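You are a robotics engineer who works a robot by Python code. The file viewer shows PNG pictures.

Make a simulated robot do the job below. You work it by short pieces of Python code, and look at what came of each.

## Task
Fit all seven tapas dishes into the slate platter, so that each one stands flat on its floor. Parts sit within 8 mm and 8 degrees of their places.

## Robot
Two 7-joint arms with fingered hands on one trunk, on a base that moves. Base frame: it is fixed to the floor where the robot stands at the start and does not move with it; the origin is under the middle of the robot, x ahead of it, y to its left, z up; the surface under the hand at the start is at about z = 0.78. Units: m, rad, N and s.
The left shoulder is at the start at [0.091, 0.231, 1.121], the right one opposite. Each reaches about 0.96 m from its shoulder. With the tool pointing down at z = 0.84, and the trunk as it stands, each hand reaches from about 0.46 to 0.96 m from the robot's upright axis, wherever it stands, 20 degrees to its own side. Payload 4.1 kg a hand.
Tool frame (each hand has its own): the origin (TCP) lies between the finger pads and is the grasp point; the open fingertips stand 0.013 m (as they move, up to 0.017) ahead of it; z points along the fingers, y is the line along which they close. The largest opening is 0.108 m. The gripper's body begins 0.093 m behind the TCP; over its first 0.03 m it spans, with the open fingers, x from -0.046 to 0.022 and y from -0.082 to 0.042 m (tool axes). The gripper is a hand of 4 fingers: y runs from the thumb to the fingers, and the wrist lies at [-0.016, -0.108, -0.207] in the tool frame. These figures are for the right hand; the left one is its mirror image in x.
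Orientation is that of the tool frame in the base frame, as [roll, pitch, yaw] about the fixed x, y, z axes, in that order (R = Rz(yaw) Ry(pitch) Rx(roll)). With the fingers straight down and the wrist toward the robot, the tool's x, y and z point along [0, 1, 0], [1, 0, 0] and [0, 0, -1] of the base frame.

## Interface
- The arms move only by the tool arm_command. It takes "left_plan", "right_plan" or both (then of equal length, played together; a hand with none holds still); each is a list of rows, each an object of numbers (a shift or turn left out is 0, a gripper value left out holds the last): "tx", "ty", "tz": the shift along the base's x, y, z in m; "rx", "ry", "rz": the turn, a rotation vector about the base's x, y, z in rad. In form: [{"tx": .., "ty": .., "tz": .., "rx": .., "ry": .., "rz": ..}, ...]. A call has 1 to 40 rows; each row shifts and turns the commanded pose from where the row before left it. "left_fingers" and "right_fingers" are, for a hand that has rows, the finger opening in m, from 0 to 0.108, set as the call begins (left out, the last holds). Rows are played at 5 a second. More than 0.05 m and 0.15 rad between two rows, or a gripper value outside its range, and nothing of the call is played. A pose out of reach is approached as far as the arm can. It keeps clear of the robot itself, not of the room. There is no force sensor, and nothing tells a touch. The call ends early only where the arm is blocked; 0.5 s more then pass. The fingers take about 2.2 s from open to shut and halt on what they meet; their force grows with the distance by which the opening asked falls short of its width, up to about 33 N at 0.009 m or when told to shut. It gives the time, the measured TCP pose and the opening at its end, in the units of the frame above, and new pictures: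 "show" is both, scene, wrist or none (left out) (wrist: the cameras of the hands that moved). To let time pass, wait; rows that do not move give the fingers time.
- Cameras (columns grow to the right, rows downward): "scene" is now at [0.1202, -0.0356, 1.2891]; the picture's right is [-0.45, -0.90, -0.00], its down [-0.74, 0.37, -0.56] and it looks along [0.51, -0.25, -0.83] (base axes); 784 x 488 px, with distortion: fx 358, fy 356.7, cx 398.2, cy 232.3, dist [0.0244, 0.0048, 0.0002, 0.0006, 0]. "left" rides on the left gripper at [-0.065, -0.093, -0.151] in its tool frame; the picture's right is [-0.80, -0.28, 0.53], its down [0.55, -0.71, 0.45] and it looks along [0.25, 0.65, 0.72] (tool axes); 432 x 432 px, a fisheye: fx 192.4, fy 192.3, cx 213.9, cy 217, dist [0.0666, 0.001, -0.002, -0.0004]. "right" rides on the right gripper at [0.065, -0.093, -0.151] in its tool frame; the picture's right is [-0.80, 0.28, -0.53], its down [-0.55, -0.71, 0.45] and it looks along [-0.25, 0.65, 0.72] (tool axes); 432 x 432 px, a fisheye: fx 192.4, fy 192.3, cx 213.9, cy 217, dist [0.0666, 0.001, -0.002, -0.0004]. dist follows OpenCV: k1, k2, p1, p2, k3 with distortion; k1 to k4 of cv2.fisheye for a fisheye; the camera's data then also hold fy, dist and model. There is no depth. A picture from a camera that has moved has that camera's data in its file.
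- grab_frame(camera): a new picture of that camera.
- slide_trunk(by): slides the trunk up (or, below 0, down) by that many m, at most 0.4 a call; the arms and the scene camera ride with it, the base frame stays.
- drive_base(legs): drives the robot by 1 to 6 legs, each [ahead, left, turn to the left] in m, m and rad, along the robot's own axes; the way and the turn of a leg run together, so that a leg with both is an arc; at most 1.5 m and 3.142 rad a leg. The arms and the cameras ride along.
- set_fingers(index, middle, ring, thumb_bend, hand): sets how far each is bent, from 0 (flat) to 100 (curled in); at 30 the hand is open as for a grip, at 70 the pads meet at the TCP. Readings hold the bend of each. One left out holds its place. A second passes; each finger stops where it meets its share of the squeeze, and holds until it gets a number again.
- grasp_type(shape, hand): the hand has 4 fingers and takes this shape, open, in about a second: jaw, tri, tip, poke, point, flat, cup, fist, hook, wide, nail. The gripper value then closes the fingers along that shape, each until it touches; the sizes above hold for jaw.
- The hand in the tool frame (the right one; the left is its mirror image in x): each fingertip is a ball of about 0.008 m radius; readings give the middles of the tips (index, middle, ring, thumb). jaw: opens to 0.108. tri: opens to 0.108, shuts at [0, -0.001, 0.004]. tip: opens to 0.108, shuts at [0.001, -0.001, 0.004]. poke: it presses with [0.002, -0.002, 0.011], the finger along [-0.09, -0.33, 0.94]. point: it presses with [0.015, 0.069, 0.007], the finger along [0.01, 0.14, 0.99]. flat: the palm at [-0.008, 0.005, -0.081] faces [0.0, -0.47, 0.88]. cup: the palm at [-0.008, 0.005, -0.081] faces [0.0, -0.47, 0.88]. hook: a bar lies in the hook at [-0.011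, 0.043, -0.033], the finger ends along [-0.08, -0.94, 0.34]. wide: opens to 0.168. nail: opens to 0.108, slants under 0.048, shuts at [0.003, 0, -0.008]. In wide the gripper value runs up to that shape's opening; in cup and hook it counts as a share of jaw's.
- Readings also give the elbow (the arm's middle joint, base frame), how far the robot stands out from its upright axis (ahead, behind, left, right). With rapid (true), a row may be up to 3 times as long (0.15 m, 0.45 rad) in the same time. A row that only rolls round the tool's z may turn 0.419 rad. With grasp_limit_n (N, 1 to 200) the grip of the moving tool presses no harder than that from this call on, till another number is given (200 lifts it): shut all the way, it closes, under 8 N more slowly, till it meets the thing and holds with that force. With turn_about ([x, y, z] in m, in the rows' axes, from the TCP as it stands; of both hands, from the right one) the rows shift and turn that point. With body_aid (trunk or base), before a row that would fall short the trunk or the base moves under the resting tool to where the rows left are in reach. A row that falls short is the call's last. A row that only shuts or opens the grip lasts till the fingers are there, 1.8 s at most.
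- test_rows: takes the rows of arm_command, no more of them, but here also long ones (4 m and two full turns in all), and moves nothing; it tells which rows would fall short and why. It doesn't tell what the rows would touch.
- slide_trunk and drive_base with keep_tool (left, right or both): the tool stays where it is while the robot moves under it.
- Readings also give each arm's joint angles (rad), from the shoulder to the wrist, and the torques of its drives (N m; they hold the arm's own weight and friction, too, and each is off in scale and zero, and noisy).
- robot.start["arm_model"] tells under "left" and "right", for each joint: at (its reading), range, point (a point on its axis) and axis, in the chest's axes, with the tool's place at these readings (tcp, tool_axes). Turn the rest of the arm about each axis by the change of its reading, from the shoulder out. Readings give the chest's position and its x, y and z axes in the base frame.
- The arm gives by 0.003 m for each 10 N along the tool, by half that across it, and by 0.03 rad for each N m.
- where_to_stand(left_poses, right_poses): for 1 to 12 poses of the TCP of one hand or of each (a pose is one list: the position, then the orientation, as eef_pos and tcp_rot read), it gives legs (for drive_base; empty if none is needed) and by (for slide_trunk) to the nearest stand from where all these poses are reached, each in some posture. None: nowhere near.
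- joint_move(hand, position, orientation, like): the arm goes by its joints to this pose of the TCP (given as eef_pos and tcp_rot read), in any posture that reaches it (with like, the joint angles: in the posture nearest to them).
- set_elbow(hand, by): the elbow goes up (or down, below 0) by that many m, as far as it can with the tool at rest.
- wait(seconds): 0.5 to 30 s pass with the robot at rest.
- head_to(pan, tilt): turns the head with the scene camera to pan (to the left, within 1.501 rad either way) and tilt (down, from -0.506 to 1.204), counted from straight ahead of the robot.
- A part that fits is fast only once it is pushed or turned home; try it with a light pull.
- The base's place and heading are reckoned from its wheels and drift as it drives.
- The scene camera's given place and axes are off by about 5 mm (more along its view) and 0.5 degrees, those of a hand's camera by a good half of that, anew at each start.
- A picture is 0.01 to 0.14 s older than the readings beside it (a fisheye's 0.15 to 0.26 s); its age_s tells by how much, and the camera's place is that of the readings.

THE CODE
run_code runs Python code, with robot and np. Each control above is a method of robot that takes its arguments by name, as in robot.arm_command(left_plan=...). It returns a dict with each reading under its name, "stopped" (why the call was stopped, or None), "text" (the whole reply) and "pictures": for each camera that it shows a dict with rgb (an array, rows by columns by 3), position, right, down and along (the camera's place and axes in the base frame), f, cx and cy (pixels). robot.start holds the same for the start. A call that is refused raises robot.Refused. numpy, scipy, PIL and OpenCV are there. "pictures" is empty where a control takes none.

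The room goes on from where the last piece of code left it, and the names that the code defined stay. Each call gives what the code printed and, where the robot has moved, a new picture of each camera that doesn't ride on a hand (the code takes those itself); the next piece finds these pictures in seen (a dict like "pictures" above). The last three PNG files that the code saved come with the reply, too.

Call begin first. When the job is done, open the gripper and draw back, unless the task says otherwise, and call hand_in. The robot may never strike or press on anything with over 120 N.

Request:
begin()

```text
The code runs in /workdir/runs/start0.
clock: 0.0
left_eef_pos: [0.6497, -0.0835, 1.0811]
left_tcp_rot: [-3.141, -0.001, 1.572]
left_opening: 0.1075
left_shape: jaw
left_bend: [30.0, 30.0, 30.0, 30.0]
left_fingertips: [[-0.0084, 0.061, 0.0043], [0.0098, 0.0615, 0.0032], [0.0277, 0.0615, 0.0], [0.0079, -0.0601, 0.0023]]
left_joint angles: [1.897, 0.546, -1.265, 1.328, -1.822, 1.489, -1.946]
left_joint torques: [22.1, 6.64, 9.46, -0.04, 0.15, -0.55, -0.15]
left_elbow: [0.4463, 0.2518, 1.2643]
right_eef_pos: [0.387, -0.4067, 1.0732]
right_tcp_rot: [-3.14, -0.002, 1.573]
right_opening: 0.1076
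right_shape: jaw
right_bend: [30.0, 30.0, 30.0, 30.0]
right_fingertips: [[0.0083, 0.0606, 0.0046], [-0.0104, 0.0624, 0.0035], [-0.0281, 0.0621, 0.0004], [-0.0065, -0.0614, 0.0026]]
right_joint angles: [-0.154, 1.566, 0.852, 2.157, -1.517, 1.604, -2.592]
right_joint torques: [3.5, 16.34, 7.68, -3.0, 0.7, -0.71, 0.14]
right_elbow: [0.0723, -0.6219, 1.113]
trunk travel left (down, up): [-0.6, 0.34]
robot x, y, heading: [0.0035, -0.0028, 0.004]
stands out: [0.732, 0.289, 0.321, 0.696]
chest position: [0.0036, -0.0013, 1.093]
chest axes: [[1.0, 0.0, -0.0033], [0.0, 1.0, 0.0021], [0.0033, -0.0021, 1.0]]
head pan, tilt: [-0.461, 0.969]
at 0 s; pictures: scene
```

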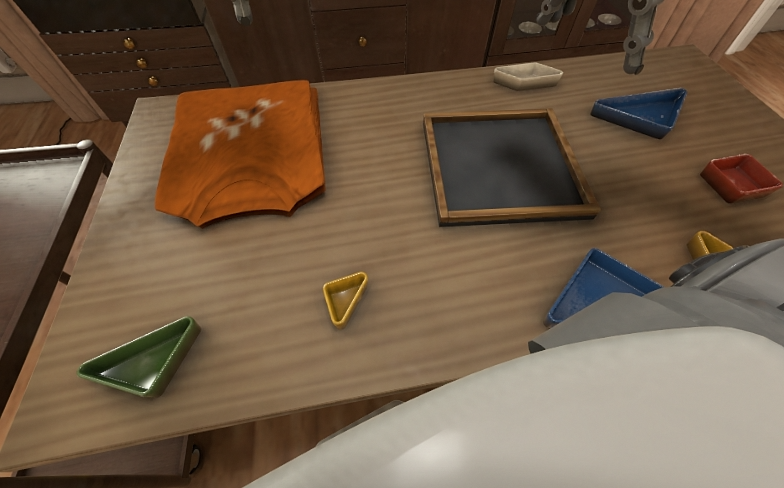

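```python
import json
from PIL import Image
s=robot.start
for k,v in s.items():
    if k not in('pictures','text'): print(k,v)
for k,p in s['pictures'].items():
    print(k,{a:b for a,b in p.items() if a!='rgb'})
for c in ['left','right']:
    r=robot.grab_frame(camera=c)
    p=r['pictures'][c]
    print({a:b for a,b in p.items() if a!='rgb'})
    Image.fromarray(p['rgb']).resize((864,864),Image.LANCZOS).save(c+'.png')
Image.fromarray(s['pictures']['scene']['rgb']).resize((1568,976),Image.LANCZOS).save('scene.png')
```

```text
stopped None
clock 0.0
left_eef_pos [0.6497, -0.0835, 1.0811]
left_tcp_rot [-3.141, -0.001, 1.572]
left_opening 0.1075
left_shape jaw
left_bend [30.0, 30.0, 30.0, 30.0]
left_fingertips [[-0.0084, 0.061, 0.0043], [0.0098, 0.0615, 0.0032], [0.0277, 0.0615, 0.0], [0.0079, -0.0601, 0.0023]]
left_joint angles [1.897, 0.546, -1.265, 1.328, -1.822, 1.489, -1.946]
left_joint torques [22.1, 6.64, 9.46, -0.04, 0.15, -0.55, -0.15]
left_elbow [0.4463, 0.2518, 1.2643]
right_eef_pos [0.387, -0.4067, 1.0732]
right_tcp_rot [-3.14, -0.002, 1.573]
right_opening 0.1076
right_shape jaw
right_bend [30.0, 30.0, 30.0, 30.0]
right_fingertips [[0.0083, 0.0606, 0.0046], [-0.0104, 0.0624, 0.0035], [-0.0281, 0.0621, 0.0004], [-0.0065, -0.0614, 0.0026]]
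right_joint angles [-0.154, 1.566, 0.852, 2.157, -1.517, 1.604, -2.592]
right_joint torques [3.5, 16.34, 7.68, -3.0, 0.7, -0.71, 0.14]
right_elbow [0.0723, -0.6219, 1.113]
trunk travel left (down, up) [-0.6, 0.34]
robot x, y, heading [0.0035, -0.0028, 0.004]
stands out [0.732, 0.289, 0.321, 0.696]
chest position [0.0036, -0.0013, 1.093]
chest axes [[1.0, 0.0, -0.0033], [0.0, 1.0, 0.0021], [0.0033, -0.0021, 1.0]]
head pan, tilt [-0.461, 0.969]
arm_model {'left': {'at': [1.89682, 0.54594, -1.26624, 1.3282, -1.8223, 1.48807, -1.94587], 'range': [[-1.15192, 2.96706], [-0.40143, 2.56563], [-2.56563, 2.56563], [0.03491, 2.51327], [-2.86234, 2.86234], [-2.00713, 2.00713], [-3.00197, 3.00197]], 'point': [[0.0664, 0.168, 0.0002], [0.0869, 0.2331, 0.0275], [0.1923, 0.2494, 0.0702], [0.4421, 0.2561, 0.172], [0.5052, 0.17, 0.1996], [0.5334, -0.062, 0.1986], [0.5668, -0.0621, 0.1548]], 'axis': [[0.001, -0.956, -0.2935], [-0.3234, -0.278, 0.9045], [-0.9176, -0.1415, -0.3715], [0.3778, -0.0197, -0.9257], [-0.3405, 0.9268, -0.1587], [0.7399, 0.3682, 0.563], [-0.6064, 0.0025, 0.7952]], 'slides': [False, False, False, False, False, False, False], 'tcp': [0.6429, -0.0789, -0.0077], 'tool_axes': [[-0.0001, 1.0, -0.0032], [1.0, 0.0002, 0.0057], [0.0057, -0.0032, -1.0]]}, 'right': {'at': [-0.15376, 1.56591, 0.85172, 2.15775, -1.51617, 1.60413, -2.59181], 'range': [[-1.15192, 2.96706], [-0.40143, 2.56563], [-2.56563, 2.56563], [0.03491, 2.51327], [-2.86234, 2.86234], [-2.00713, 2.00713], [-3.00197, 3.00197]], 'point': [[0.0664, -0.1633, 0.0009], [0.063, -0.2369, 0.0013], [0.0578, -0.3516, 0.0013], [0.0694, -0.6204, 0.022], [0.1508, -0.5919, 0.0905], [0.2712, -0.4187, 0.1913], [0.3045, -0.4187, 0.1475]], 'axis': [[-0.001, -0.9547, 0.2975], [-0.9887, 0.0456, 0.1429], [-0.046, -0.9989, 0.0005], [-0.6499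, 0.0303, 0.7594], [0.6571, 0.5244, 0.5414], [-0.4168, 0.8513, -0.3187], [0.6058, -0.0012, -0.7956]], 'slides': [False, False, False, False, False, False, False], 'tcp': [0.3804, -0.4028, -0.0151], 'tool_axes': [[-0.0013, 1.0, -0.0025], [1.0, 0.0013, 0.005], [0.005, -0.0025, -1.0]]}}
scene {'position': array([ 0.1202, -0.0356,  1.2891]), 'right': array([-4.452e-01, -8.954e-01, -4.000e-04]), 'down': array([-0.7394,  0.3679, -0.5638]), 'along': array([ 0.505 , -0.2507, -0.8259]), 'f': 358.0, 'cx': 398.2, 'cy': 232.3, 'fy': 356.7, 'dist': array([0.0244, 0.0048, 0.0002, 0.0006, 0.    ]), 'model': 'radial', 'age_s': 0.038}
right {'position': array([ 0.2936, -0.3413,  1.2238]), 'right': array([ 0.2852, -0.7984,  0.5303]), 'down': array([-0.7049, -0.5496, -0.4483]), 'along': array([ 0.6495, -0.2458, -0.7195]), 'f': 192.4, 'cx': 213.9, 'cy': 217.0, 'fy': 192.3, 'dist': array([ 0.0666,  0.001 , -0.002 , -0.0004]), 'model': 'fisheye', 'age_s': 0.232}
left {'position': array([ 0.5563, -0.1493,  1.2312]), 'right': array([-0.2825, -0.7975, -0.5331]), 'down': array([-0.7071,  0.5487, -0.4461]), 'along': array([ 0.6483,  0.2509, -0.7189]), 'f': 192.4, 'cx': 213.9, 'cy': 217.0, 'fy': 192.3, 'dist': array([ 0.0666,  0.001 , -0.002 , -0.0004]), 'model': 'fisheye', 'age_s': 0.202}
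{'position': array([ 0.5563, -0.1493,  1.2312]), 'right': array([-0.2825, -0.7975, -0.5331]), 'down': array([-0.7071,  0.5487, -0.4461]), 'along': array([ 0.6483,  0.2509, -0.7189]), 'f': 192.4, 'cx': 213.9, 'cy': 217.0, 'fy': 192.3, 'dist': array([ 0.0666,  0.001 , -0.002 , -0.0004]), 'model': 'fisheye', 'age_s': 0.202}
{'position': array([ 0.2936, -0.3413,  1.2238]), 'right': array([ 0.2852, -0.7984,  0.5303]), 'down': array([-0.7049, -0.5496, -0.4483]), 'along': array([ 0.6495, -0.2458, -0.7195]), 'f': 192.4, 'cx': 213.9, 'cy': 217.0, 'fy': 192.3, 'dist': array([ 0.0666,  0.001 , -0.002 , -0.0004]), 'model': 'fisheye', 'age_s': 0.232}
at 0 s; pictures: left.png, right.png, scene.png
```

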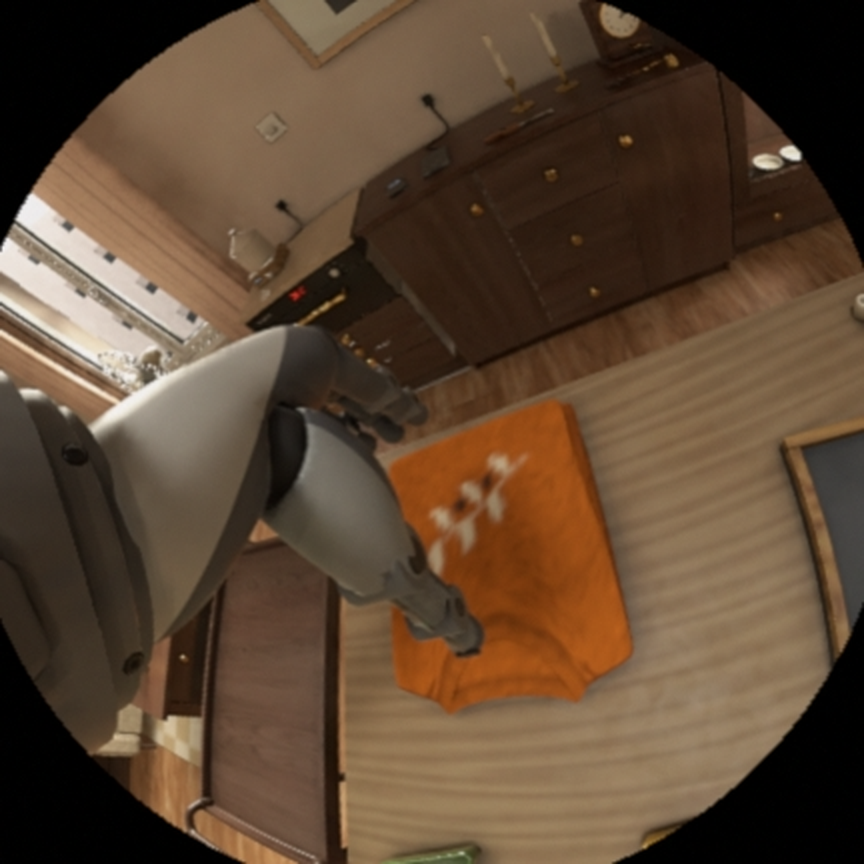

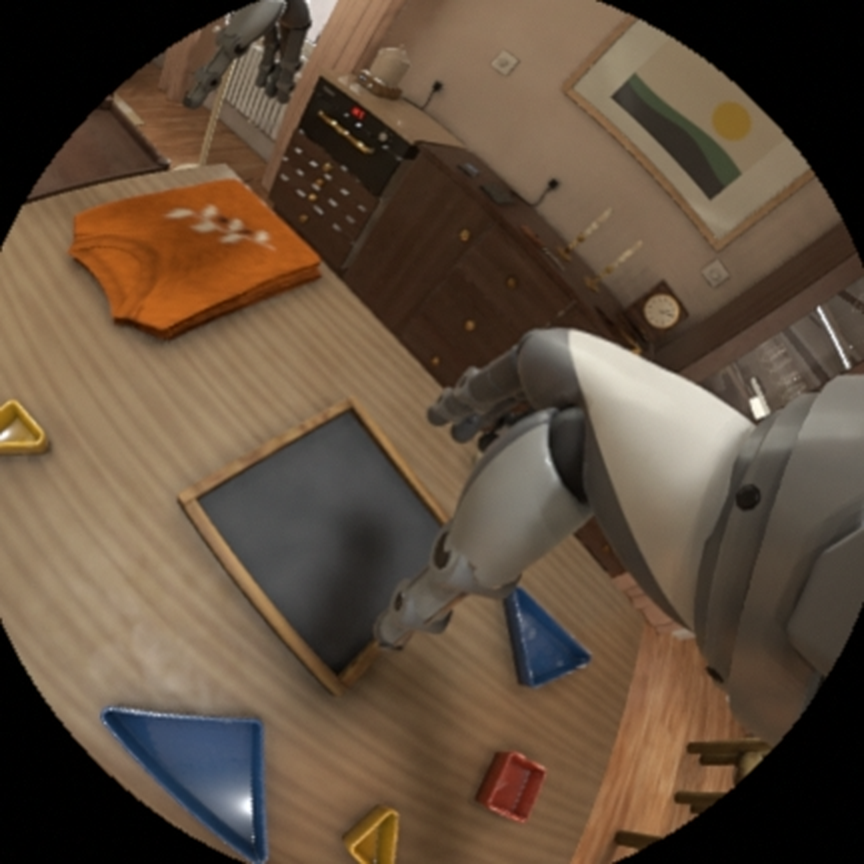

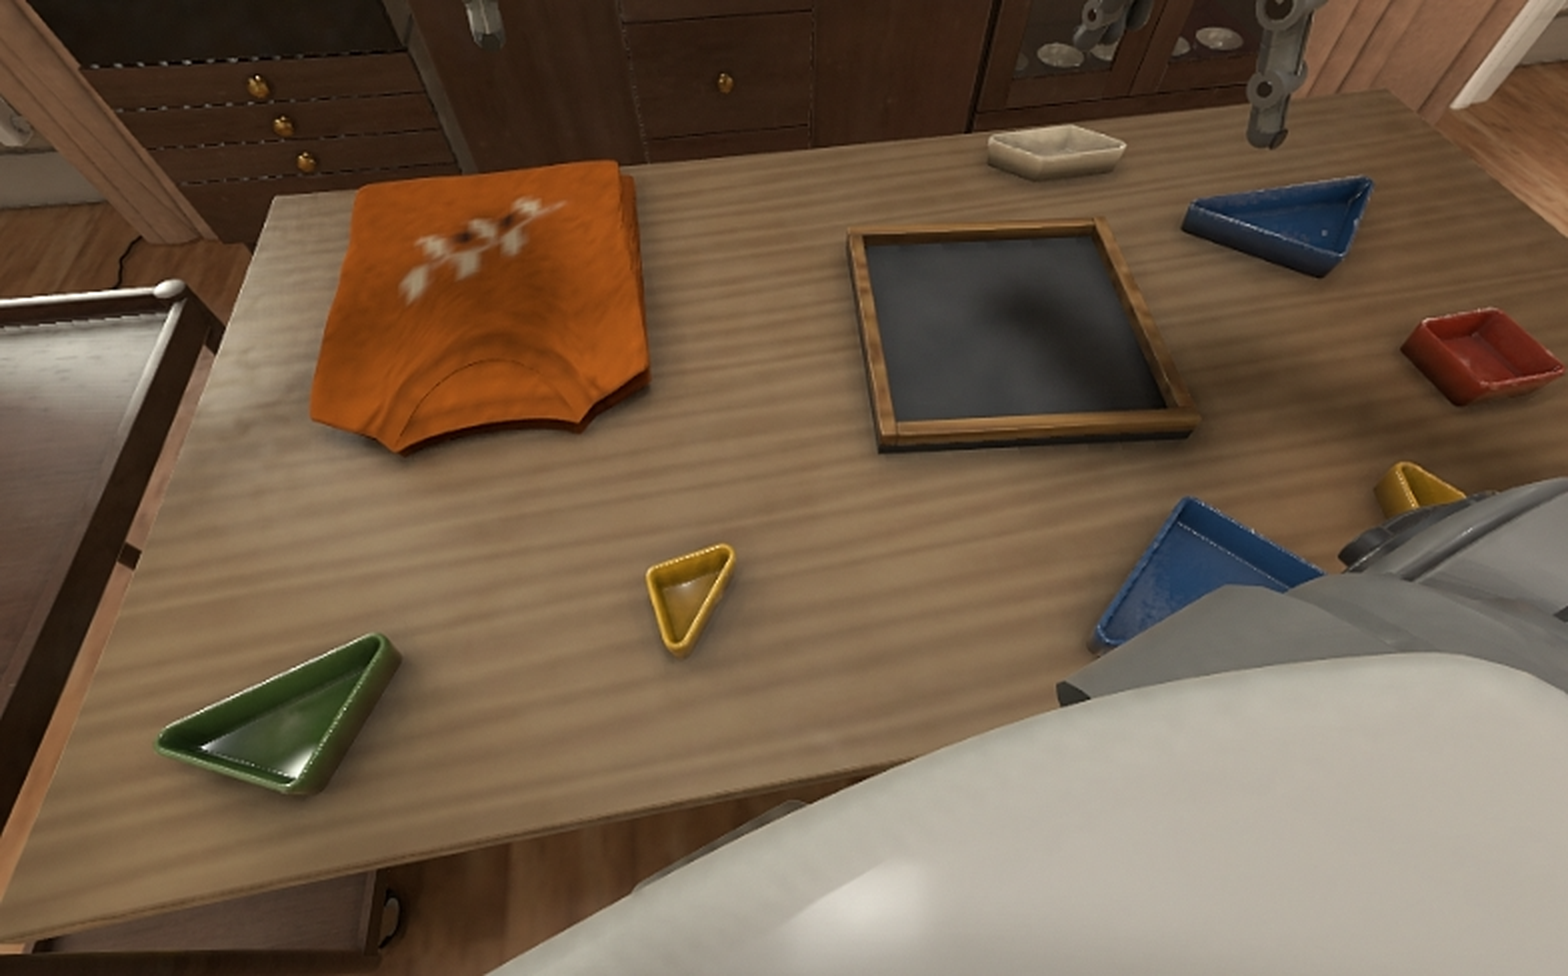

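```python
import cv2
from scipy.spatial.transform import Rotation as Rot
from PIL import ImageDraw
def cam_R(p):
    R=np.array([p['right'],p['down'],p['along']],float)
    U,S,Vt=np.linalg.svd(R); return U@Vt
def proj(p,P):
    P=np.asarray(P,float); sh=P.shape[:-1]
    Q=(P.reshape(-1,3)-np.array(p['position']))@cam_R(p).T
    d=p['dist']
    if p['model']=='fisheye':
        r=np.hypot(Q[:,0],Q[:,1]); th=np.arctan2(r,Q[:,2])
        td=th*(1+d[0]*th**2+d[1]*th**4+d[2]*th**6+d[3]*th**8)
        k=td/np.maximum(r,1e-9); x=Q[:,0]*k; y=Q[:,1]*k
        bad=th>1.45
    else:
        z=np.maximum(Q[:,2],1e-3); a=Q[:,0]/z;b=Q[:,1]/z; r2=a*a+b*b
        k=1+d[0]*r2+d[1]*r2**2+d[4]*r2**3
        x=a*k+2*d[2]*a*b+d[3]*(r2+2*a*a); y=b*k+d[2]*(r2+2*b*b)+2*d[3]*a*b
        bad=(Q[:,2]<0.01)|(r2>4)
    uv=np.stack([p['f']*x+p['cx'],p['fy']*y+p['cy']],-1); uv[bad]=-1e3
    return uv.reshape(sh+(2,))
def ray(p,uv):
    uv=np.asarray(uv,float).reshape(-1,2)
    K=np.array([[p['f'],0,p['cx']],[0,p['fy'],p['cy']],[0,0,1]])
    if p['model']=='fisheye':
        x=(uv[:,0]-p['cx'])/p['f'];y=(uv[:,1]-p['cy'])/p['fy']; td=np.hypot(x,y); th=td.copy(); d=p['dist']
        for i in range(20):
            th=td/(1+d[0]*th**2+d[1]*th**4+d[2]*th**6+d[3]*th**8)
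        k=np.sin(th)/np.maximum(td,1e-9); v=np.stack([x*k,y*k,np.cos(th)],-1)
    else:
        n=cv2.undistortPoints(uv.reshape(-1,1,2),K,np.array(p['dist'],float)).reshape(-1,2)
        v=np.c_[n,np.ones(len(n))]; v/=np.linalg.norm(v,axis=1)[:,None]
    return v@cam_R(p)
def hit(p,uv,z):
    v=ray(p,uv); o=np.array(p['position']); t=(z-o[2])/v[:,2]
    return o+v*t[:,None]
def ortho(p,x0,x1,y0,y1,z,res=0.001,grid=0.05):
    # picture: up = +x, left = +y
    xs=np.arange(x1,x0,-res); ys=np.arange(y1,y0,-res)
    X,Y=np.meshgrid(xs,ys,indexing='ij')
    uv=proj(p,np.stack([X,Y,np.full_like(X,z)],-1)).astype(np.float32)
    im=cv2.remap(np.ascontiguousarray(p['rgb']),uv[...,0],uv[...,1],cv2.INTER_CUBIC)
    if grid:
        ov=im.copy()
        for x in np.arange(np.ceil(x0/grid)*grid,x1,grid):
            r=int(round((x1-x)/res)); cv2.line(ov,(0,r),(im.shape[1],r),(255,255,255),1); cv2.putText(im,'%.2f'%x,(2,r-2),0,0.4,(255,255,0),1);cv2.putText(ov,'%.2f'%x,(2,r-2),0,0.4,(255,255,0),1)
        for y in np.arange(np.ceil(y0/grid)*grid,y1,grid):
            c=int(round((y1-y)/res)); cv2.line(ov,(c,0),(c,im.shape[0]),(255,255,255),1); cv2.putText(im,'%.2f'%y,(c+2,12),0,0.4,(255,255,0),1);cv2.putText(ov,'%.2f'%y,(c+2,12),0,0.4,(255,255,0),1)
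        im=cv2.addWeighted(im,0.75,ov,0.25,0)
    return im
def save(im,n,sc=1):
    I=Image.fromarray(np.ascontiguousarray(im))
    if sc!=1: I=I.resize((int(I.width*sc),int(I.height*sc)),Image.LANCZOS)
    I.save(n+'.png')
P0=robot.start['pictures']['scene']
save(ortho(P0,-0.2,1.0,-1.1,0.5,0.78,0.001,0.1),'o1')
save(ortho(robot.start['pictures']['right'],-0.2,1.0,-1.1,0.5,0.78,0.001,0.1),'o2')
```

```text
at 0 s; pictures: o1.png, o2.png
```

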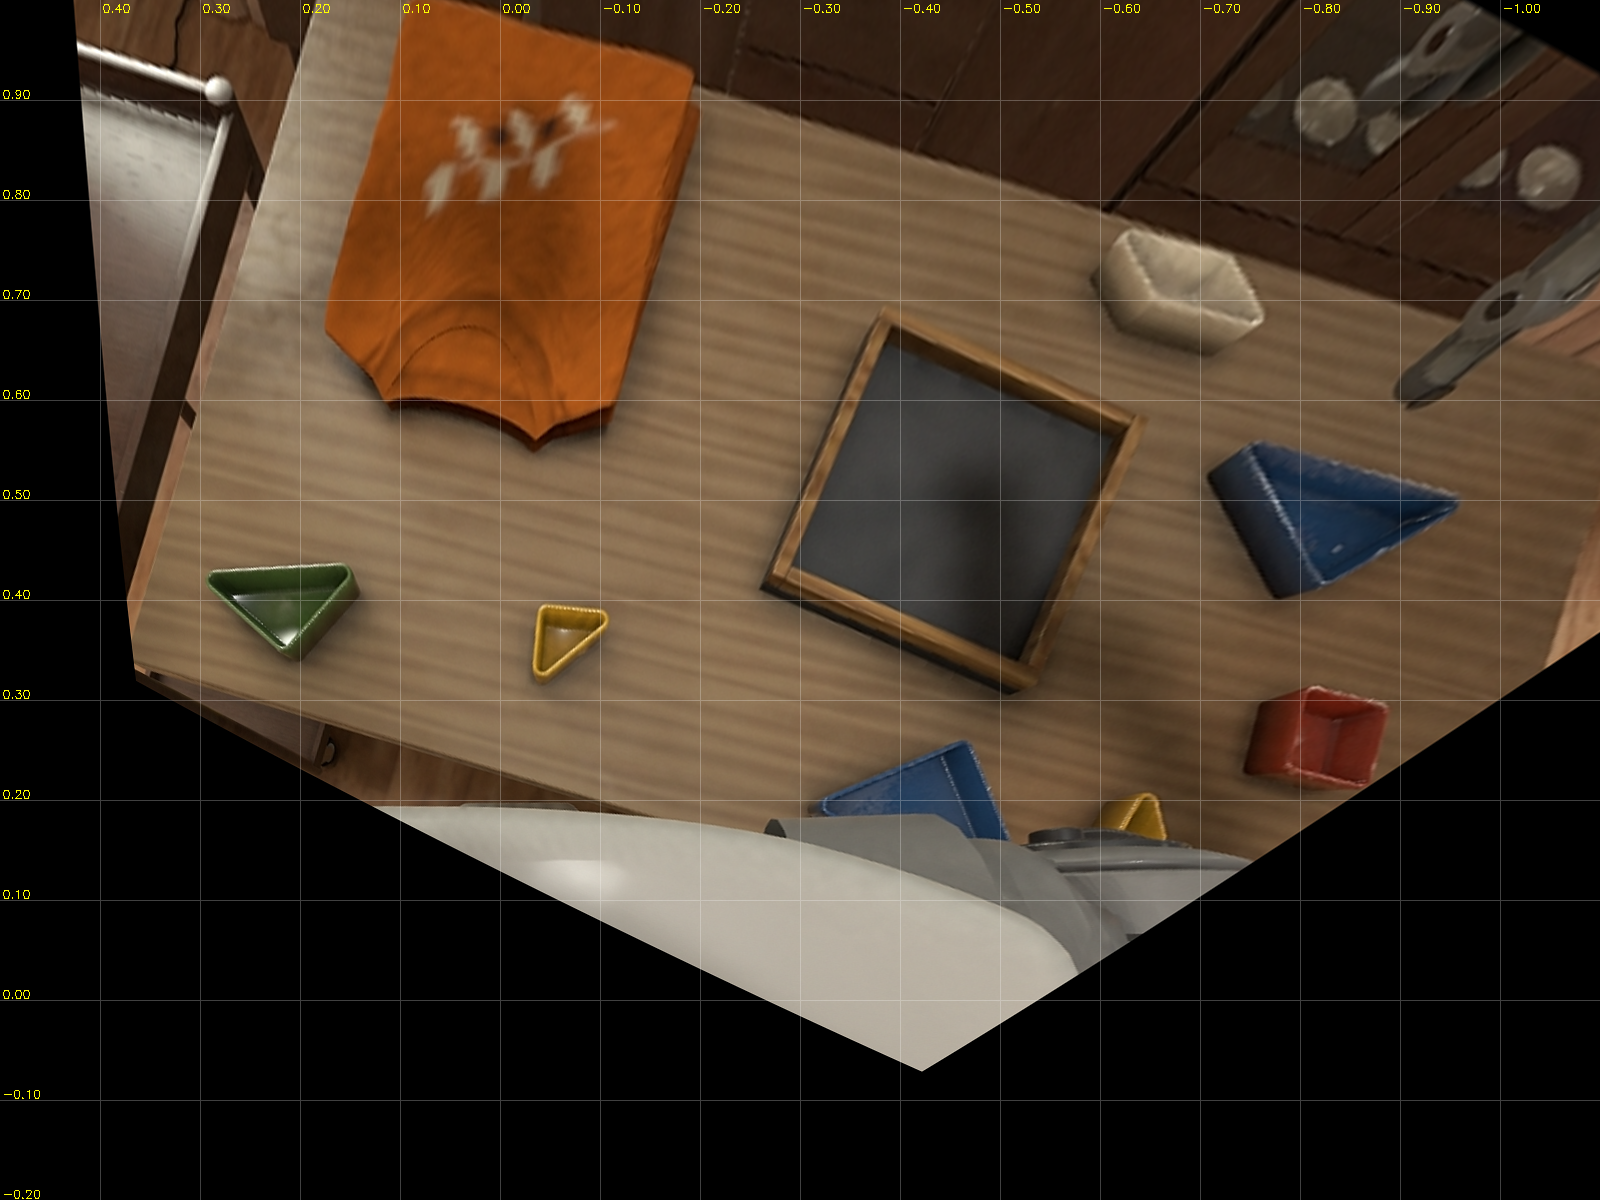

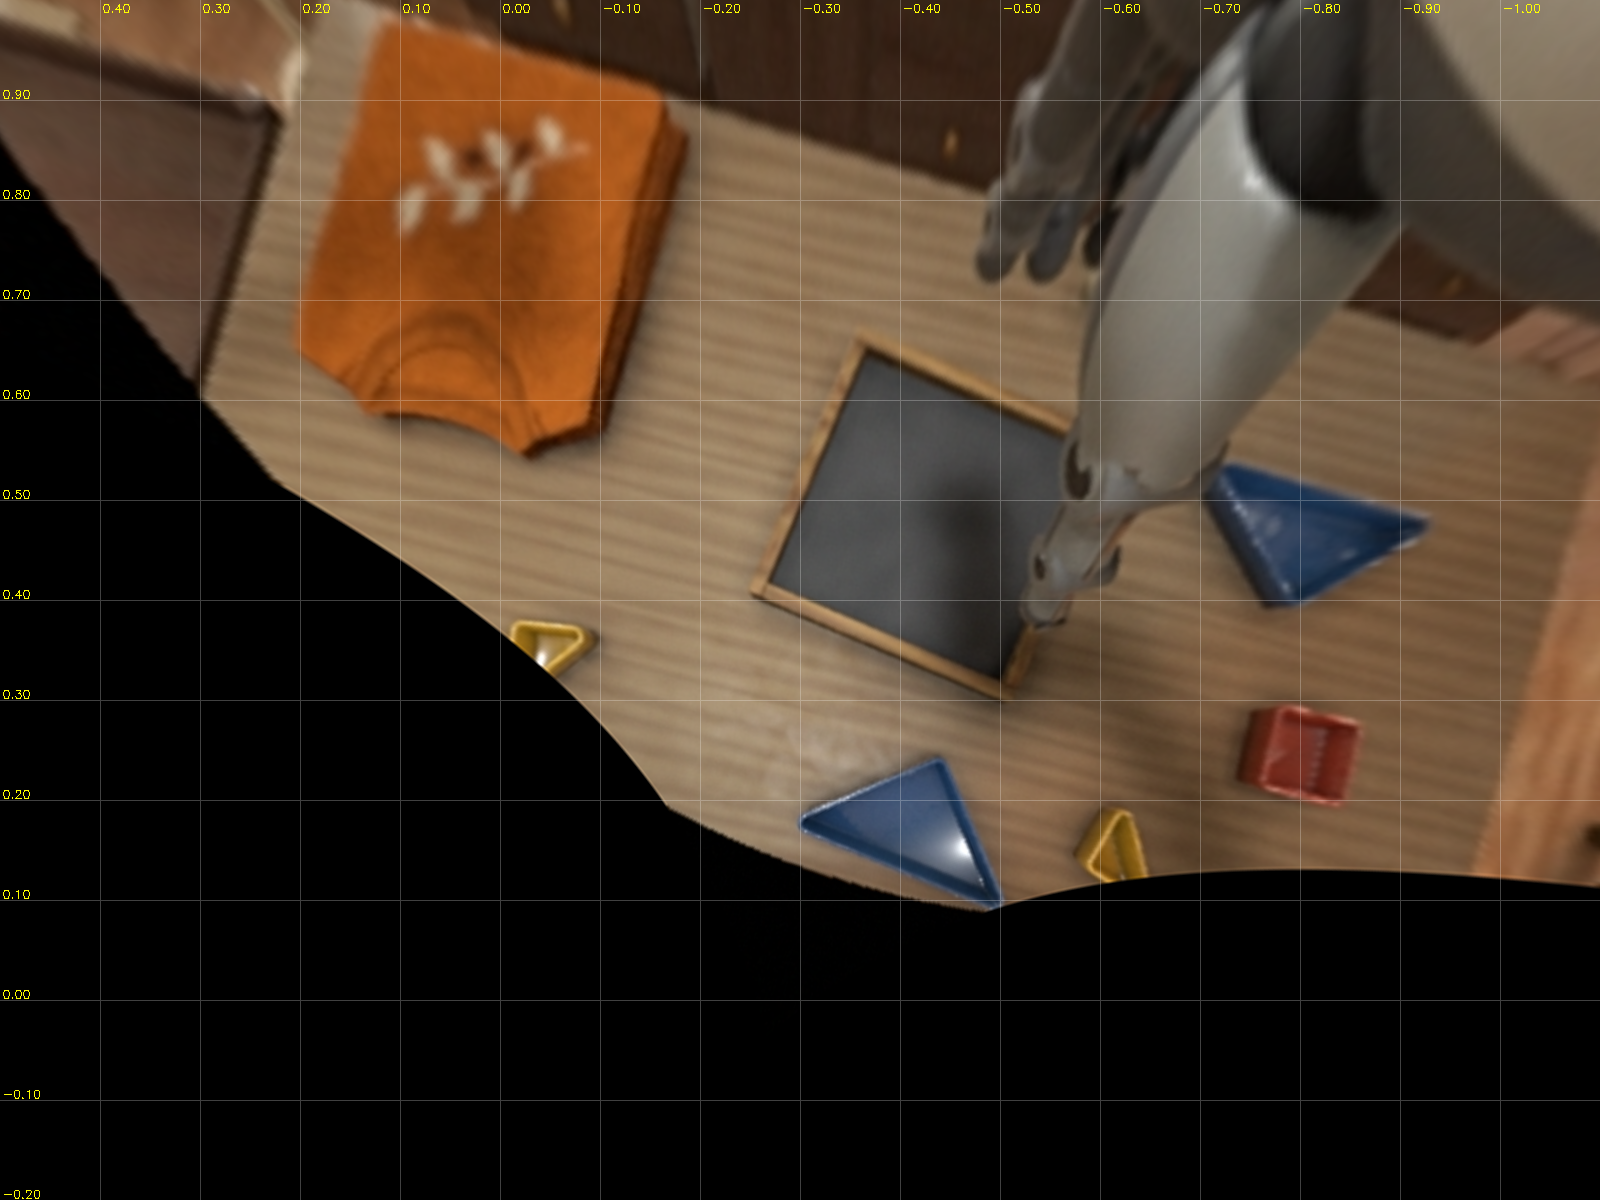

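```python
import time
ST=dict(robot.start)
def upd(r):
    global ST
    for k,v in r.items():
        if k not in('pictures',): ST[k]=v
    if r.get('stopped'): print('STOPPED:',r['stopped'])
    return r
def pose(h):
    return np.array(ST[h+'_eef_pos'],float),Rot.from_euler('xyz',ST[h+'_tcp_rot'])
def grab(c):
    r=robot.grab_frame(camera=c); upd(r); p=dict(r['pictures'][c]); p['cam']=c; p['st']={k:v for k,v in ST.items() if k not in('pictures','text','arm_model')}
    return p
def head(pan,tilt):
    r=upd(robot.head_to(pan=pan,tilt=tilt)); return grab('scene')
r=robot.grab_frame(camera='scene'); print(r.keys()); print(r['text'])
a=head(-0.3,0.45); save(a['rgb'],'a',2)
b=head(0.0,1.2); save(b['rgb'],'b',2)
c=head(-1.0,0.9); save(c['rgb'],'c',2)
print(ST['text'])
```

```text
dict_keys(['stopped', 'text', 'taken', 'pictures'])
taken
taken
at 5 s; pictures: scene, a.png, b.png, c.png
```

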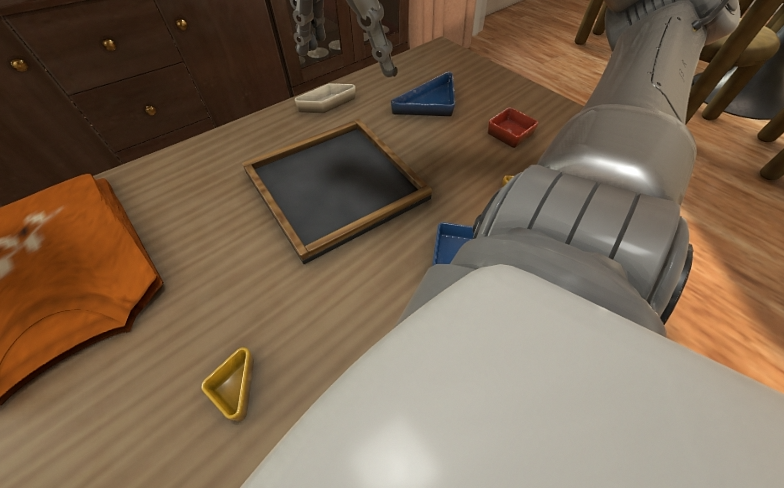

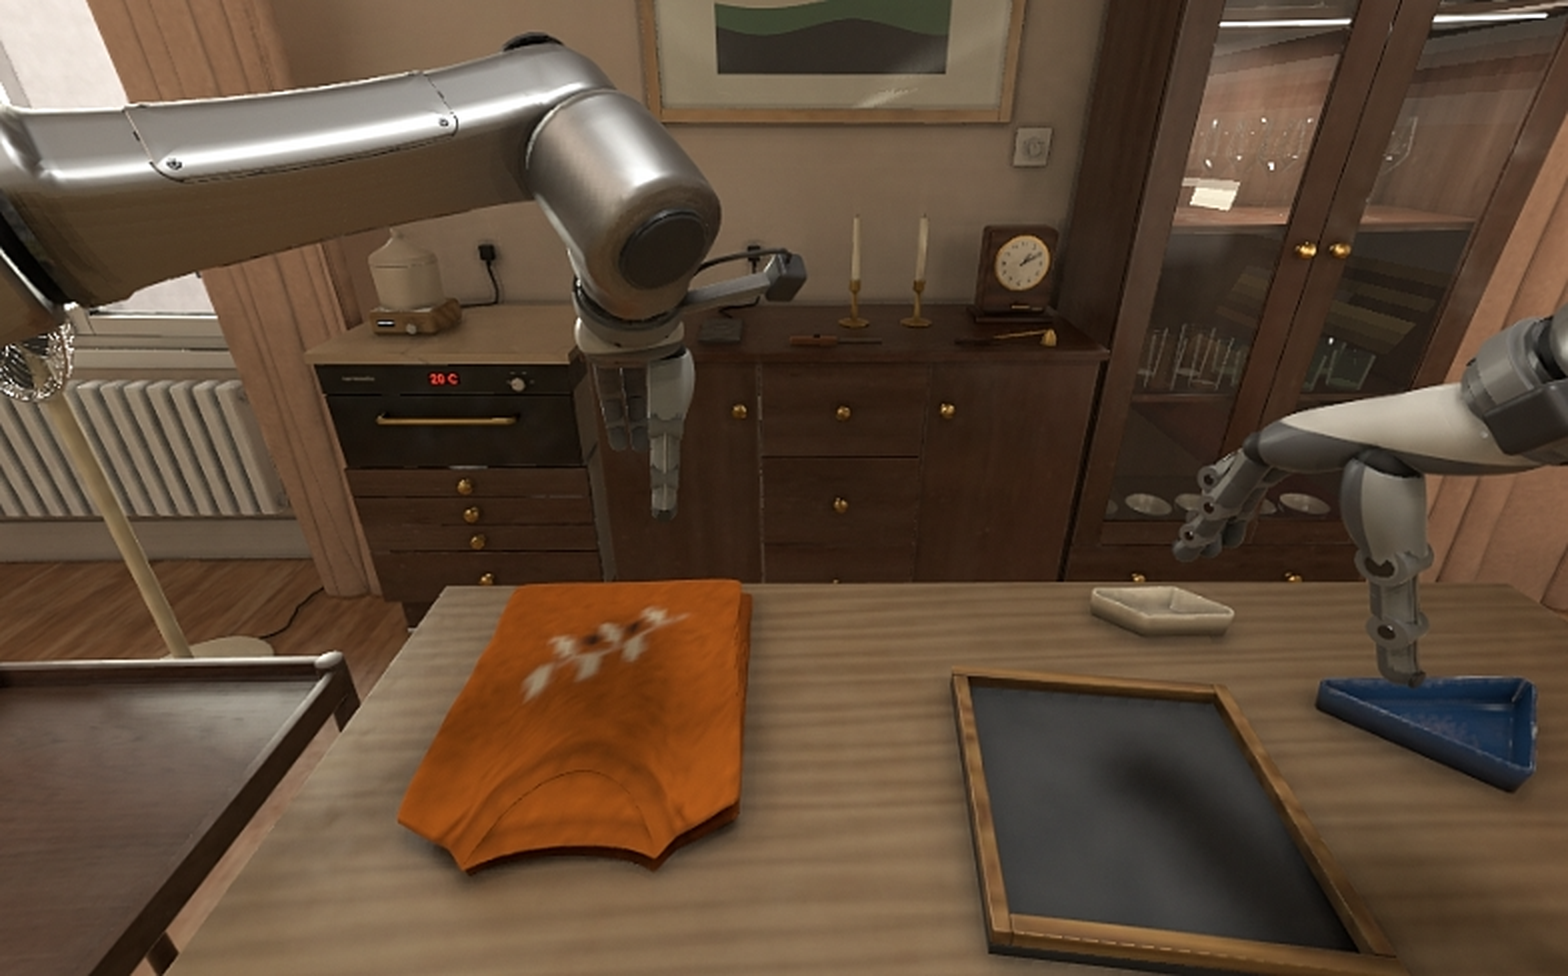

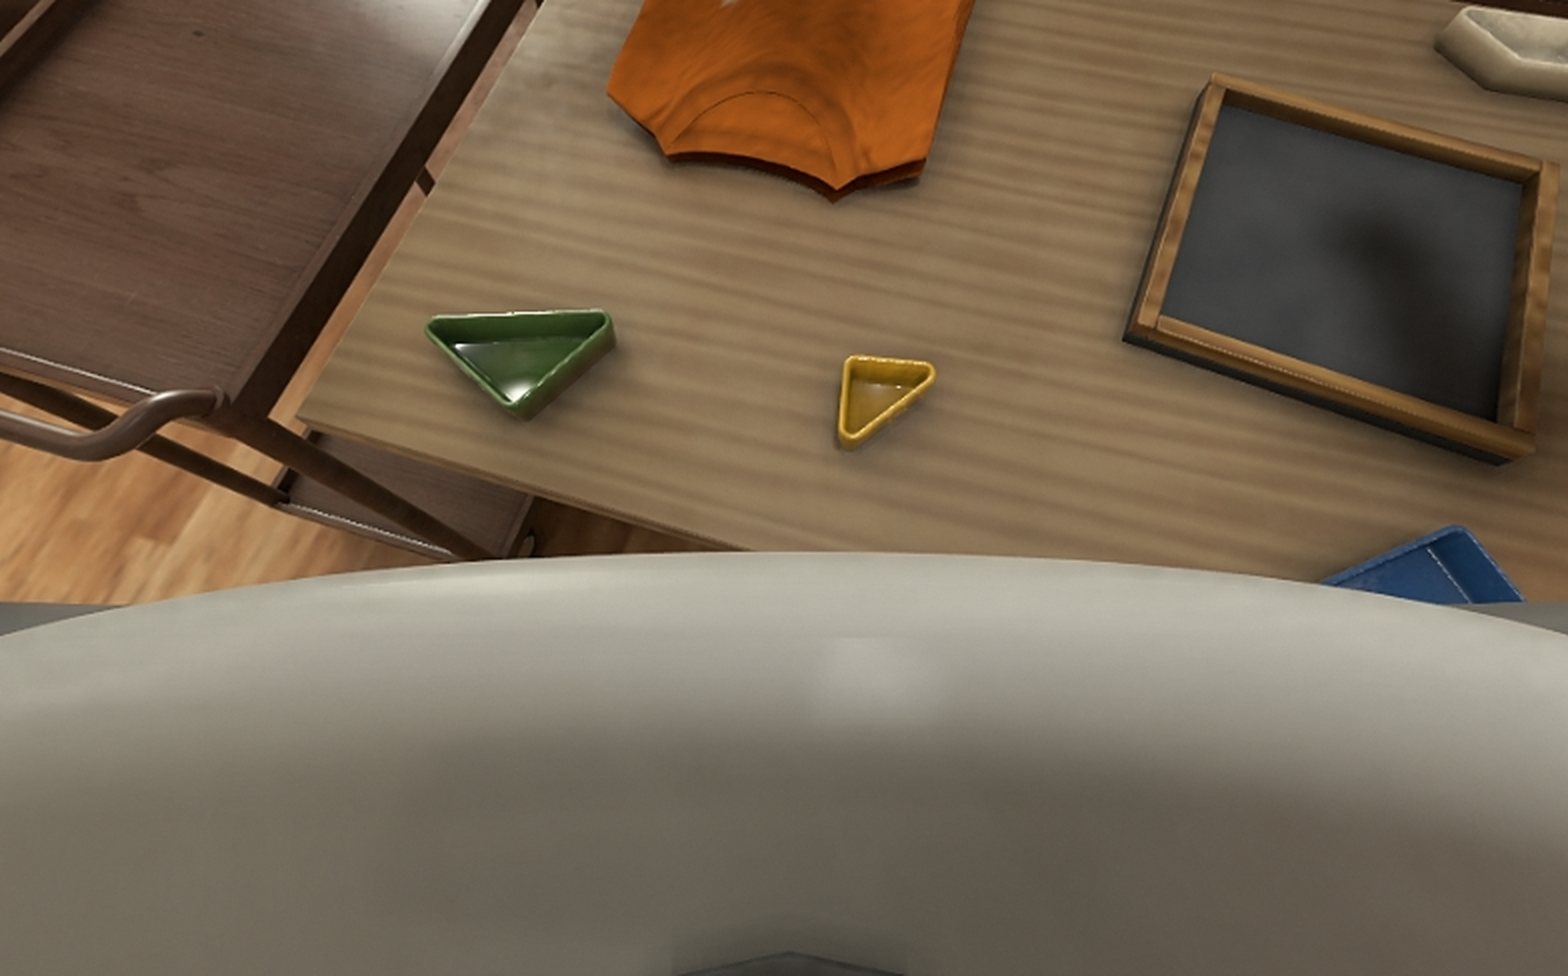

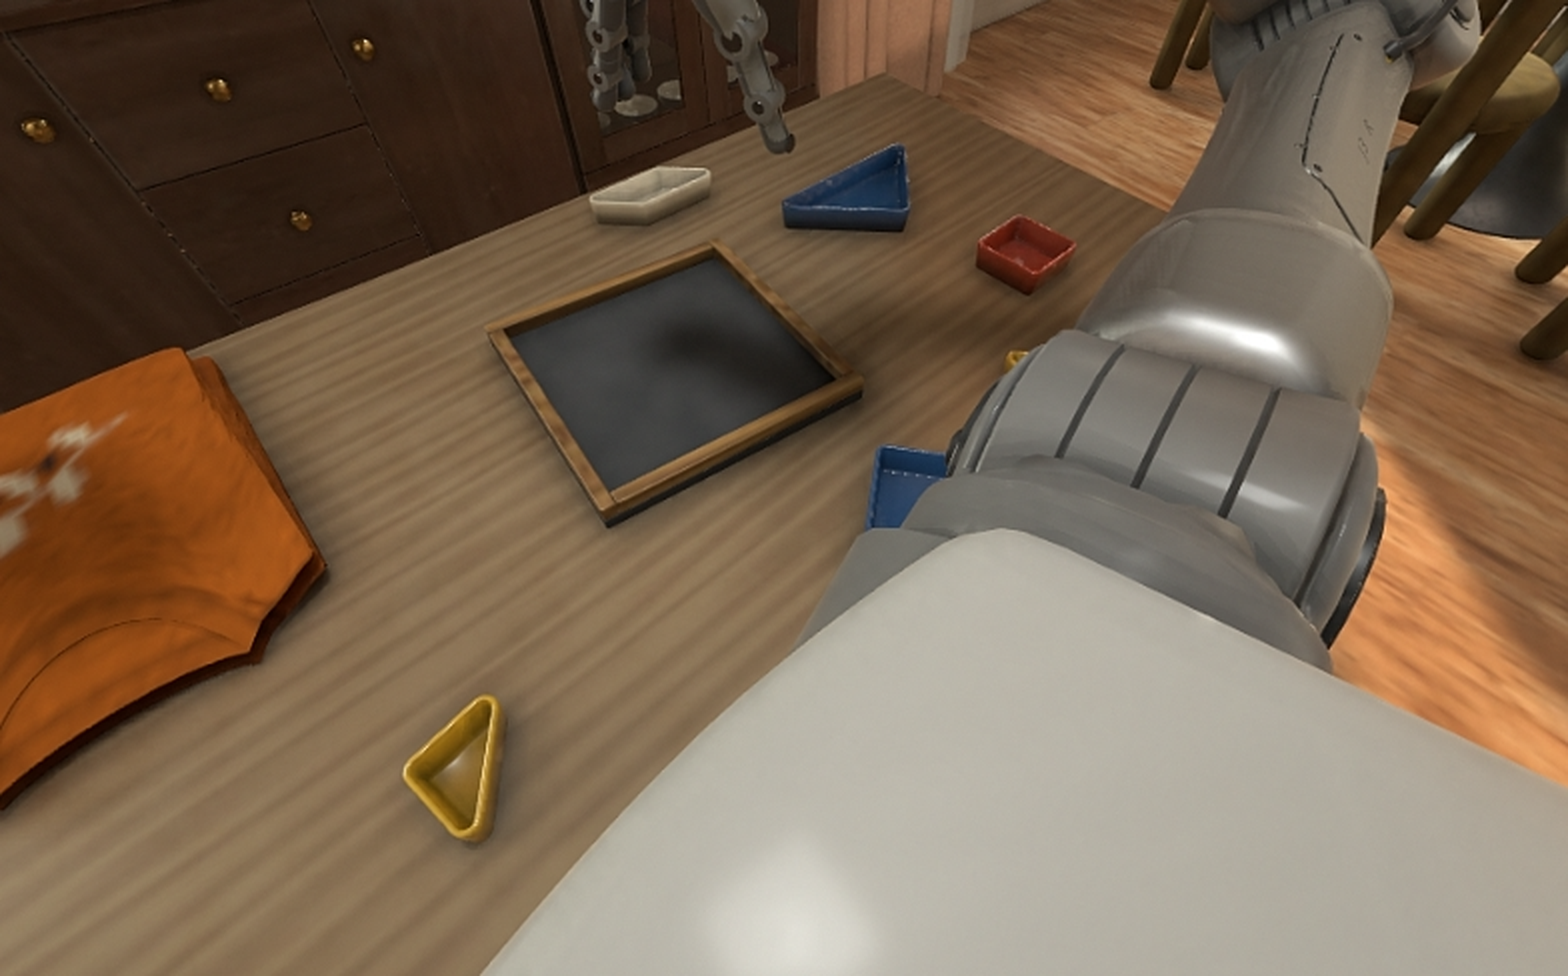

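```python
from scipy.optimize import least_squares
AM=robot.start['arm_model']
def rodr(a,t):
    K=np.array([[0,-a[2],a[1]],[a[2],0,-a[0]],[-a[1],a[0],0]])
    return np.eye(3)+np.sin(t)*K+(1-np.cos(t))*K@K
MOD={}
for h in AM:
    m=AM[h]; ax=np.array(m['axis']); ax/=np.linalg.norm(ax,axis=1)[:,None]
    T=np.array(m['tool_axes']).T; U,S,Vt=np.linalg.svd(T)
    MOD[h]=dict(at=np.array(m['at']),rng=np.array(m['range']),pt=np.array(m['point']),ax=ax,tcp=np.array(m['tcp']),R=U@Vt)
def fk(h,q,chest=None):
    m=MOD[h]; R=np.eye(3); t=np.zeros(3); pts=[];axs=[]
    for i in range(7):
        pts.append(R@m['pt'][i]+t); axs.append(R@m['ax'][i])
        Ri=rodr(m['ax'][i],q[i]-m['at'][i]); ti=m['pt'][i]-Ri@m['pt'][i]
        t=R@ti+t; R=R@Ri
    p=R@m['tcp']+t; Rt=R@m['R']
    if chest is None: chest=(np.array(ST['chest position']),np.array(ST['chest axes']).T)
    c,C=chest
    return C@p+c,C@Rt,np.array(pts)@C.T+c,np.array(axs)@C.T
def ik(h,p,R,q0,chest=None,margin=0.05,it=60):
    m=MOD[h]; lo=m['rng'][:,0]+margin; hi=m['rng'][:,1]-margin; q=np.clip(np.array(q0,float),lo,hi)
    for k in range(it):
        pp,RR,pts,axs=fk(h,q,chest)
        e=np.r_[p-pp,0.3*Rot.from_matrix(R@RR.T).as_rotvec()]
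        if np.linalg.norm(e)<3e-4: return q,np.linalg.norm(e)
        J=np.vstack([np.cross(axs,pp-pts).T,0.3*axs.T])
        free=np.ones(7,bool)
        for _ in range(3):
            Jf=J*free
            dq=Jf.T@np.linalg.solve(Jf@Jf.T+1e-4*np.eye(6),e)
            blk=((q<=lo+1e-6)&(dq<0))|((q>=hi-1e-6)&(dq>0))
            if not (blk&free).any(): break
            free&=~blk
        n=np.abs(dq).max()
        if n>0.3: dq*=0.3/n
        q=np.clip(q+dq,lo,hi)
    return q,np.linalg.norm(e)
def Rdown(psi):
    # psi: heading of tool y (thumb->fingers) in the base frame
    y=np.array([np.cos(psi),np.sin(psi),0]); z=np.array([0,0,-1.]); return np.c_[np.cross(y,z),y,z]
print(Rdown(0), fk('right',ST['right_joint angles'])[:2])
rng=np.random.default_rng(0)
def reach(h,p,chest=None,n=4):
    s=''
    m=MOD[h]
    for d in range(-180,180,15):
        ok=False
        for k in range(n):
            q0=m['at'] if k==0 else rng.uniform(m['rng'][:,0],m['rng'][:,1])
            q,e=ik(h,np.array(p),Rdown(np.radians(d)),q0,chest,it=40)
            if e<1e-3: ok=True;break
        s+=('#' if ok else '.')+('|' if d%90==75 else '')
    return s
t0=time.time()
locs=dict(plat=(0.48,-0.43),blueN=(0.18,-0.42),yelN=(0.15,-0.61),red=(0.24,-0.78),blueF=(0.47,-0.79),white=(0.69,-0.66),yelL=(0.36,-0.05),green=(0.39,0.22))
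for h in ['right','left']:
    for k,v in locs.items():
        print(h,k.ljust(6),reach(h,(v[0],v[1],0.80)))
print(time.time()-t0)
```

```text
[[-0.  1.  0.]
 [ 1.  0.  0.]
 [ 0.  0. -1.]] (array([ 0.38386123, -0.40401004,  1.07531139]), array([[-1.49867159e-03,  1.00000406e+00, -7.29342869e-04],
       [ 1.00000078e+00,  1.49231310e-03,  7.90291007e-04],
       [ 7.91382620e-04, -7.28159050e-04, -1.00000707e+00]]))
right plat   ######|#.####|##.###|######|
right blueN  ####..|......|..###.|######|
right yelN   ######|####.#|######|######|
right red    ######|######|######|######|
right blueF  .#####|######|####..|......|
right white  ......|######|###...|......|
right yelL   ##.#..|....##|#....#|.####.|
right green  #.###.|.#####|#.###.|######|
left plat   ......|####..|......|......|
left blueN  ......|......|......|......|
left yelN   ......|......|......|......|
left red    ......|......|......|......|
left blueF  ......|......|......|......|
left white  ......|......|......|......|
left yelL   ######|######|######|######|
left green  #..#.#|.####.|...###|######|
22.947397470474243
at 5 s; pictures: none, as the robot has not moved
```

```python
def rows_to(p0,R0,p1,R1,ds=0.04,dr=0.12,rv=None):
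    d=np.array(p1)-p0
    if rv is None: rv=(R1*R0.inv()).as_rotvec()
    n=int(max(1,np.ceil(np.linalg.norm(d)/ds),np.ceil(np.linalg.norm(rv)/dr)))
    return [dict(tx=float(d[0]/n),ty=float(d[1]/n),tz=float(d[2]/n),rx=float(rv[0]/n),ry=float(rv[1]/n),rz=float(rv[2]/n)) for i in range(n)]
def asR(R): return R if isinstance(R,Rot) else Rot.from_matrix(R)
def play(h,rows,**kw):
    r=None
    for i in range(0,len(rows),40):
        r=upd(robot.arm_command(**{h+'_plan':rows[i:i+40]},**kw))
        if r.get('stopped'): break
    return r
def err(h,p,R):
    p0,R0=pose(h); return np.array(p)-p0,(asR(R)*R0.inv()).as_rotvec()
def move(h,p,R=None,ds=0.04,dr=0.12,rv=None,quiet=False,**kw):
    p0,R0=pose(h); R=R0 if R is None else asR(R)
    r=play(h,rows_to(p0,R0,p,R,ds,dr,rv),**kw)
    e,er=err(h,p,R)
    if not quiet or np.linalg.norm(e)>0.004: print(h,'at',ST[h+'_eef_pos'],'err mm',np.round(e*1e3,1),'deg',np.round(np.degrees(er),1),'q',np.round(ST[h+'_joint angles'],2))
    return r
def test(h,p,R,rv=None):
    p0,R0=pose(h); return robot.test_rows(**{h+'_plan':rows_to(p0,R0,p,asR(R),0.1,0.3,rv)})
r=test('left',[0.62,0.25,1.08],Rdown(0.0)); print(r)
r=test('right',[0.52,-0.46,0.95],Rdown(0.0)); print(r)
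move('left',[0.62,0.25,1.08],Rdown(0.0))
r=move('right',[0.52,-0.46,0.95],Rdown(0.0)); print(r['text'])
VW=[]
p=grab('right'); VW.append(p); save(p['rgb'],'a',2.5)
s=head(-0.6,0.75)
```

```text
{'stopped': None, 'text': 'every row is in reach\nleft fingertips at the last pose, as now bent (base frame): [[0.68, 0.242, 1.076], [0.681, 0.261, 1.076], [0.681, 0.279, 1.08], [0.558, 0.258, 1.078]]', 'every row is in reach': '', 'left fingertips at the last pose, as now bent (base frame)': [[0.68, 0.242, 1.076], [0.681, 0.261, 1.076], [0.681, 0.279, 1.08], [0.558, 0.258, 1.078]], 'pictures': {}}
{'stopped': None, 'text': 'every row is in reach\nright fingertips at the last pose, as now bent (base frame): [[0.58, -0.451, 0.948], [0.581, -0.47, 0.948], [0.581, -0.488, 0.952], [0.458, -0.467, 0.949]]', 'every row is in reach': '', 'right fingertips at the last pose, as now bent (base frame)': [[0.58, -0.451, 0.948], [0.581, -0.47, 0.948], [0.581, -0.488, 0.952], [0.458, -0.467, 0.949]], 'pictures': {}}
left at [0.6198, 0.2501, 1.081] err mm [ 0.2 -0.1 -1. ] deg [-0.1 -0.  -0.1] q [ 1.64  1.34 -1.18  1.76 -1.69  1.35 -2.32]
right at [0.5169, -0.4605, 0.9526] err mm [ 3.1  0.5 -2.6] deg [-0.1 -0.1 -0.1] q [ 0.06  1.67  0.09  1.89 -1.66  1.07 -2.74]
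clock: 9.6
left_eef_pos: [0.6198, 0.2499, 1.081]
left_tcp_rot: [-3.141, -0.001, 1.572]
left_opening: 0.1075
left_shape: jaw
left_bend: [30.0, 30.0, 30.0, 30.0]
left_fingertips: [[-0.0084, 0.061, 0.0043], [0.0098, 0.0615, 0.0032], [0.0277, 0.0615, 0.0], [0.0079, -0.0601, 0.0023]]
left_joint angles: [1.641, 1.344, -1.178, 1.763, -1.691, 1.347, -2.314]
left_joint torques: [17.36, 3.38, 10.5, 0.2, 0.43, -0.78, -0.16]
left_elbow: [0.306, 0.5249, 1.2344]
right_eef_pos: [0.5169, -0.4605, 0.9526]
right_tcp_rot: [-3.14, -0.002, 1.573]
right_opening: 0.1076
right_shape: jaw
right_bend: [30.0, 30.0, 30.0, 30.0]
right_fingertips: [[0.0083, 0.0606, 0.0046], [-0.0104, 0.0624, 0.0035], [-0.0281, 0.0621, 0.0004], [-0.0065, -0.0614, 0.0026]]
right_joint angles: [0.061, 1.674, 0.087, 1.892, -1.662, 1.068, -2.745]
right_joint torques: [6.81, 18.47, 10.39, -0.55, 1.05, -0.77, 0.06]
right_elbow: [0.108, -0.6189, 1.1368]
right joints allow a turn about the tool's z of: [5.934, -0.175]
trunk travel left (down, up): [-0.6, 0.34]
robot x, y, heading: [0.0035, -0.0028, 0.004]
stands out: [0.702, 0.289, 0.601, 0.689]
chest position: [0.0029, -0.0007, 1.093]
chest axes: [[1.0, 0.0, -0.0031], [0.0, 1.0, 0.0007], [0.0031, -0.0007, 1.0]]
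head pan, tilt: [-0.998, 0.902]
at 11 s; pictures: scene, a.png
```

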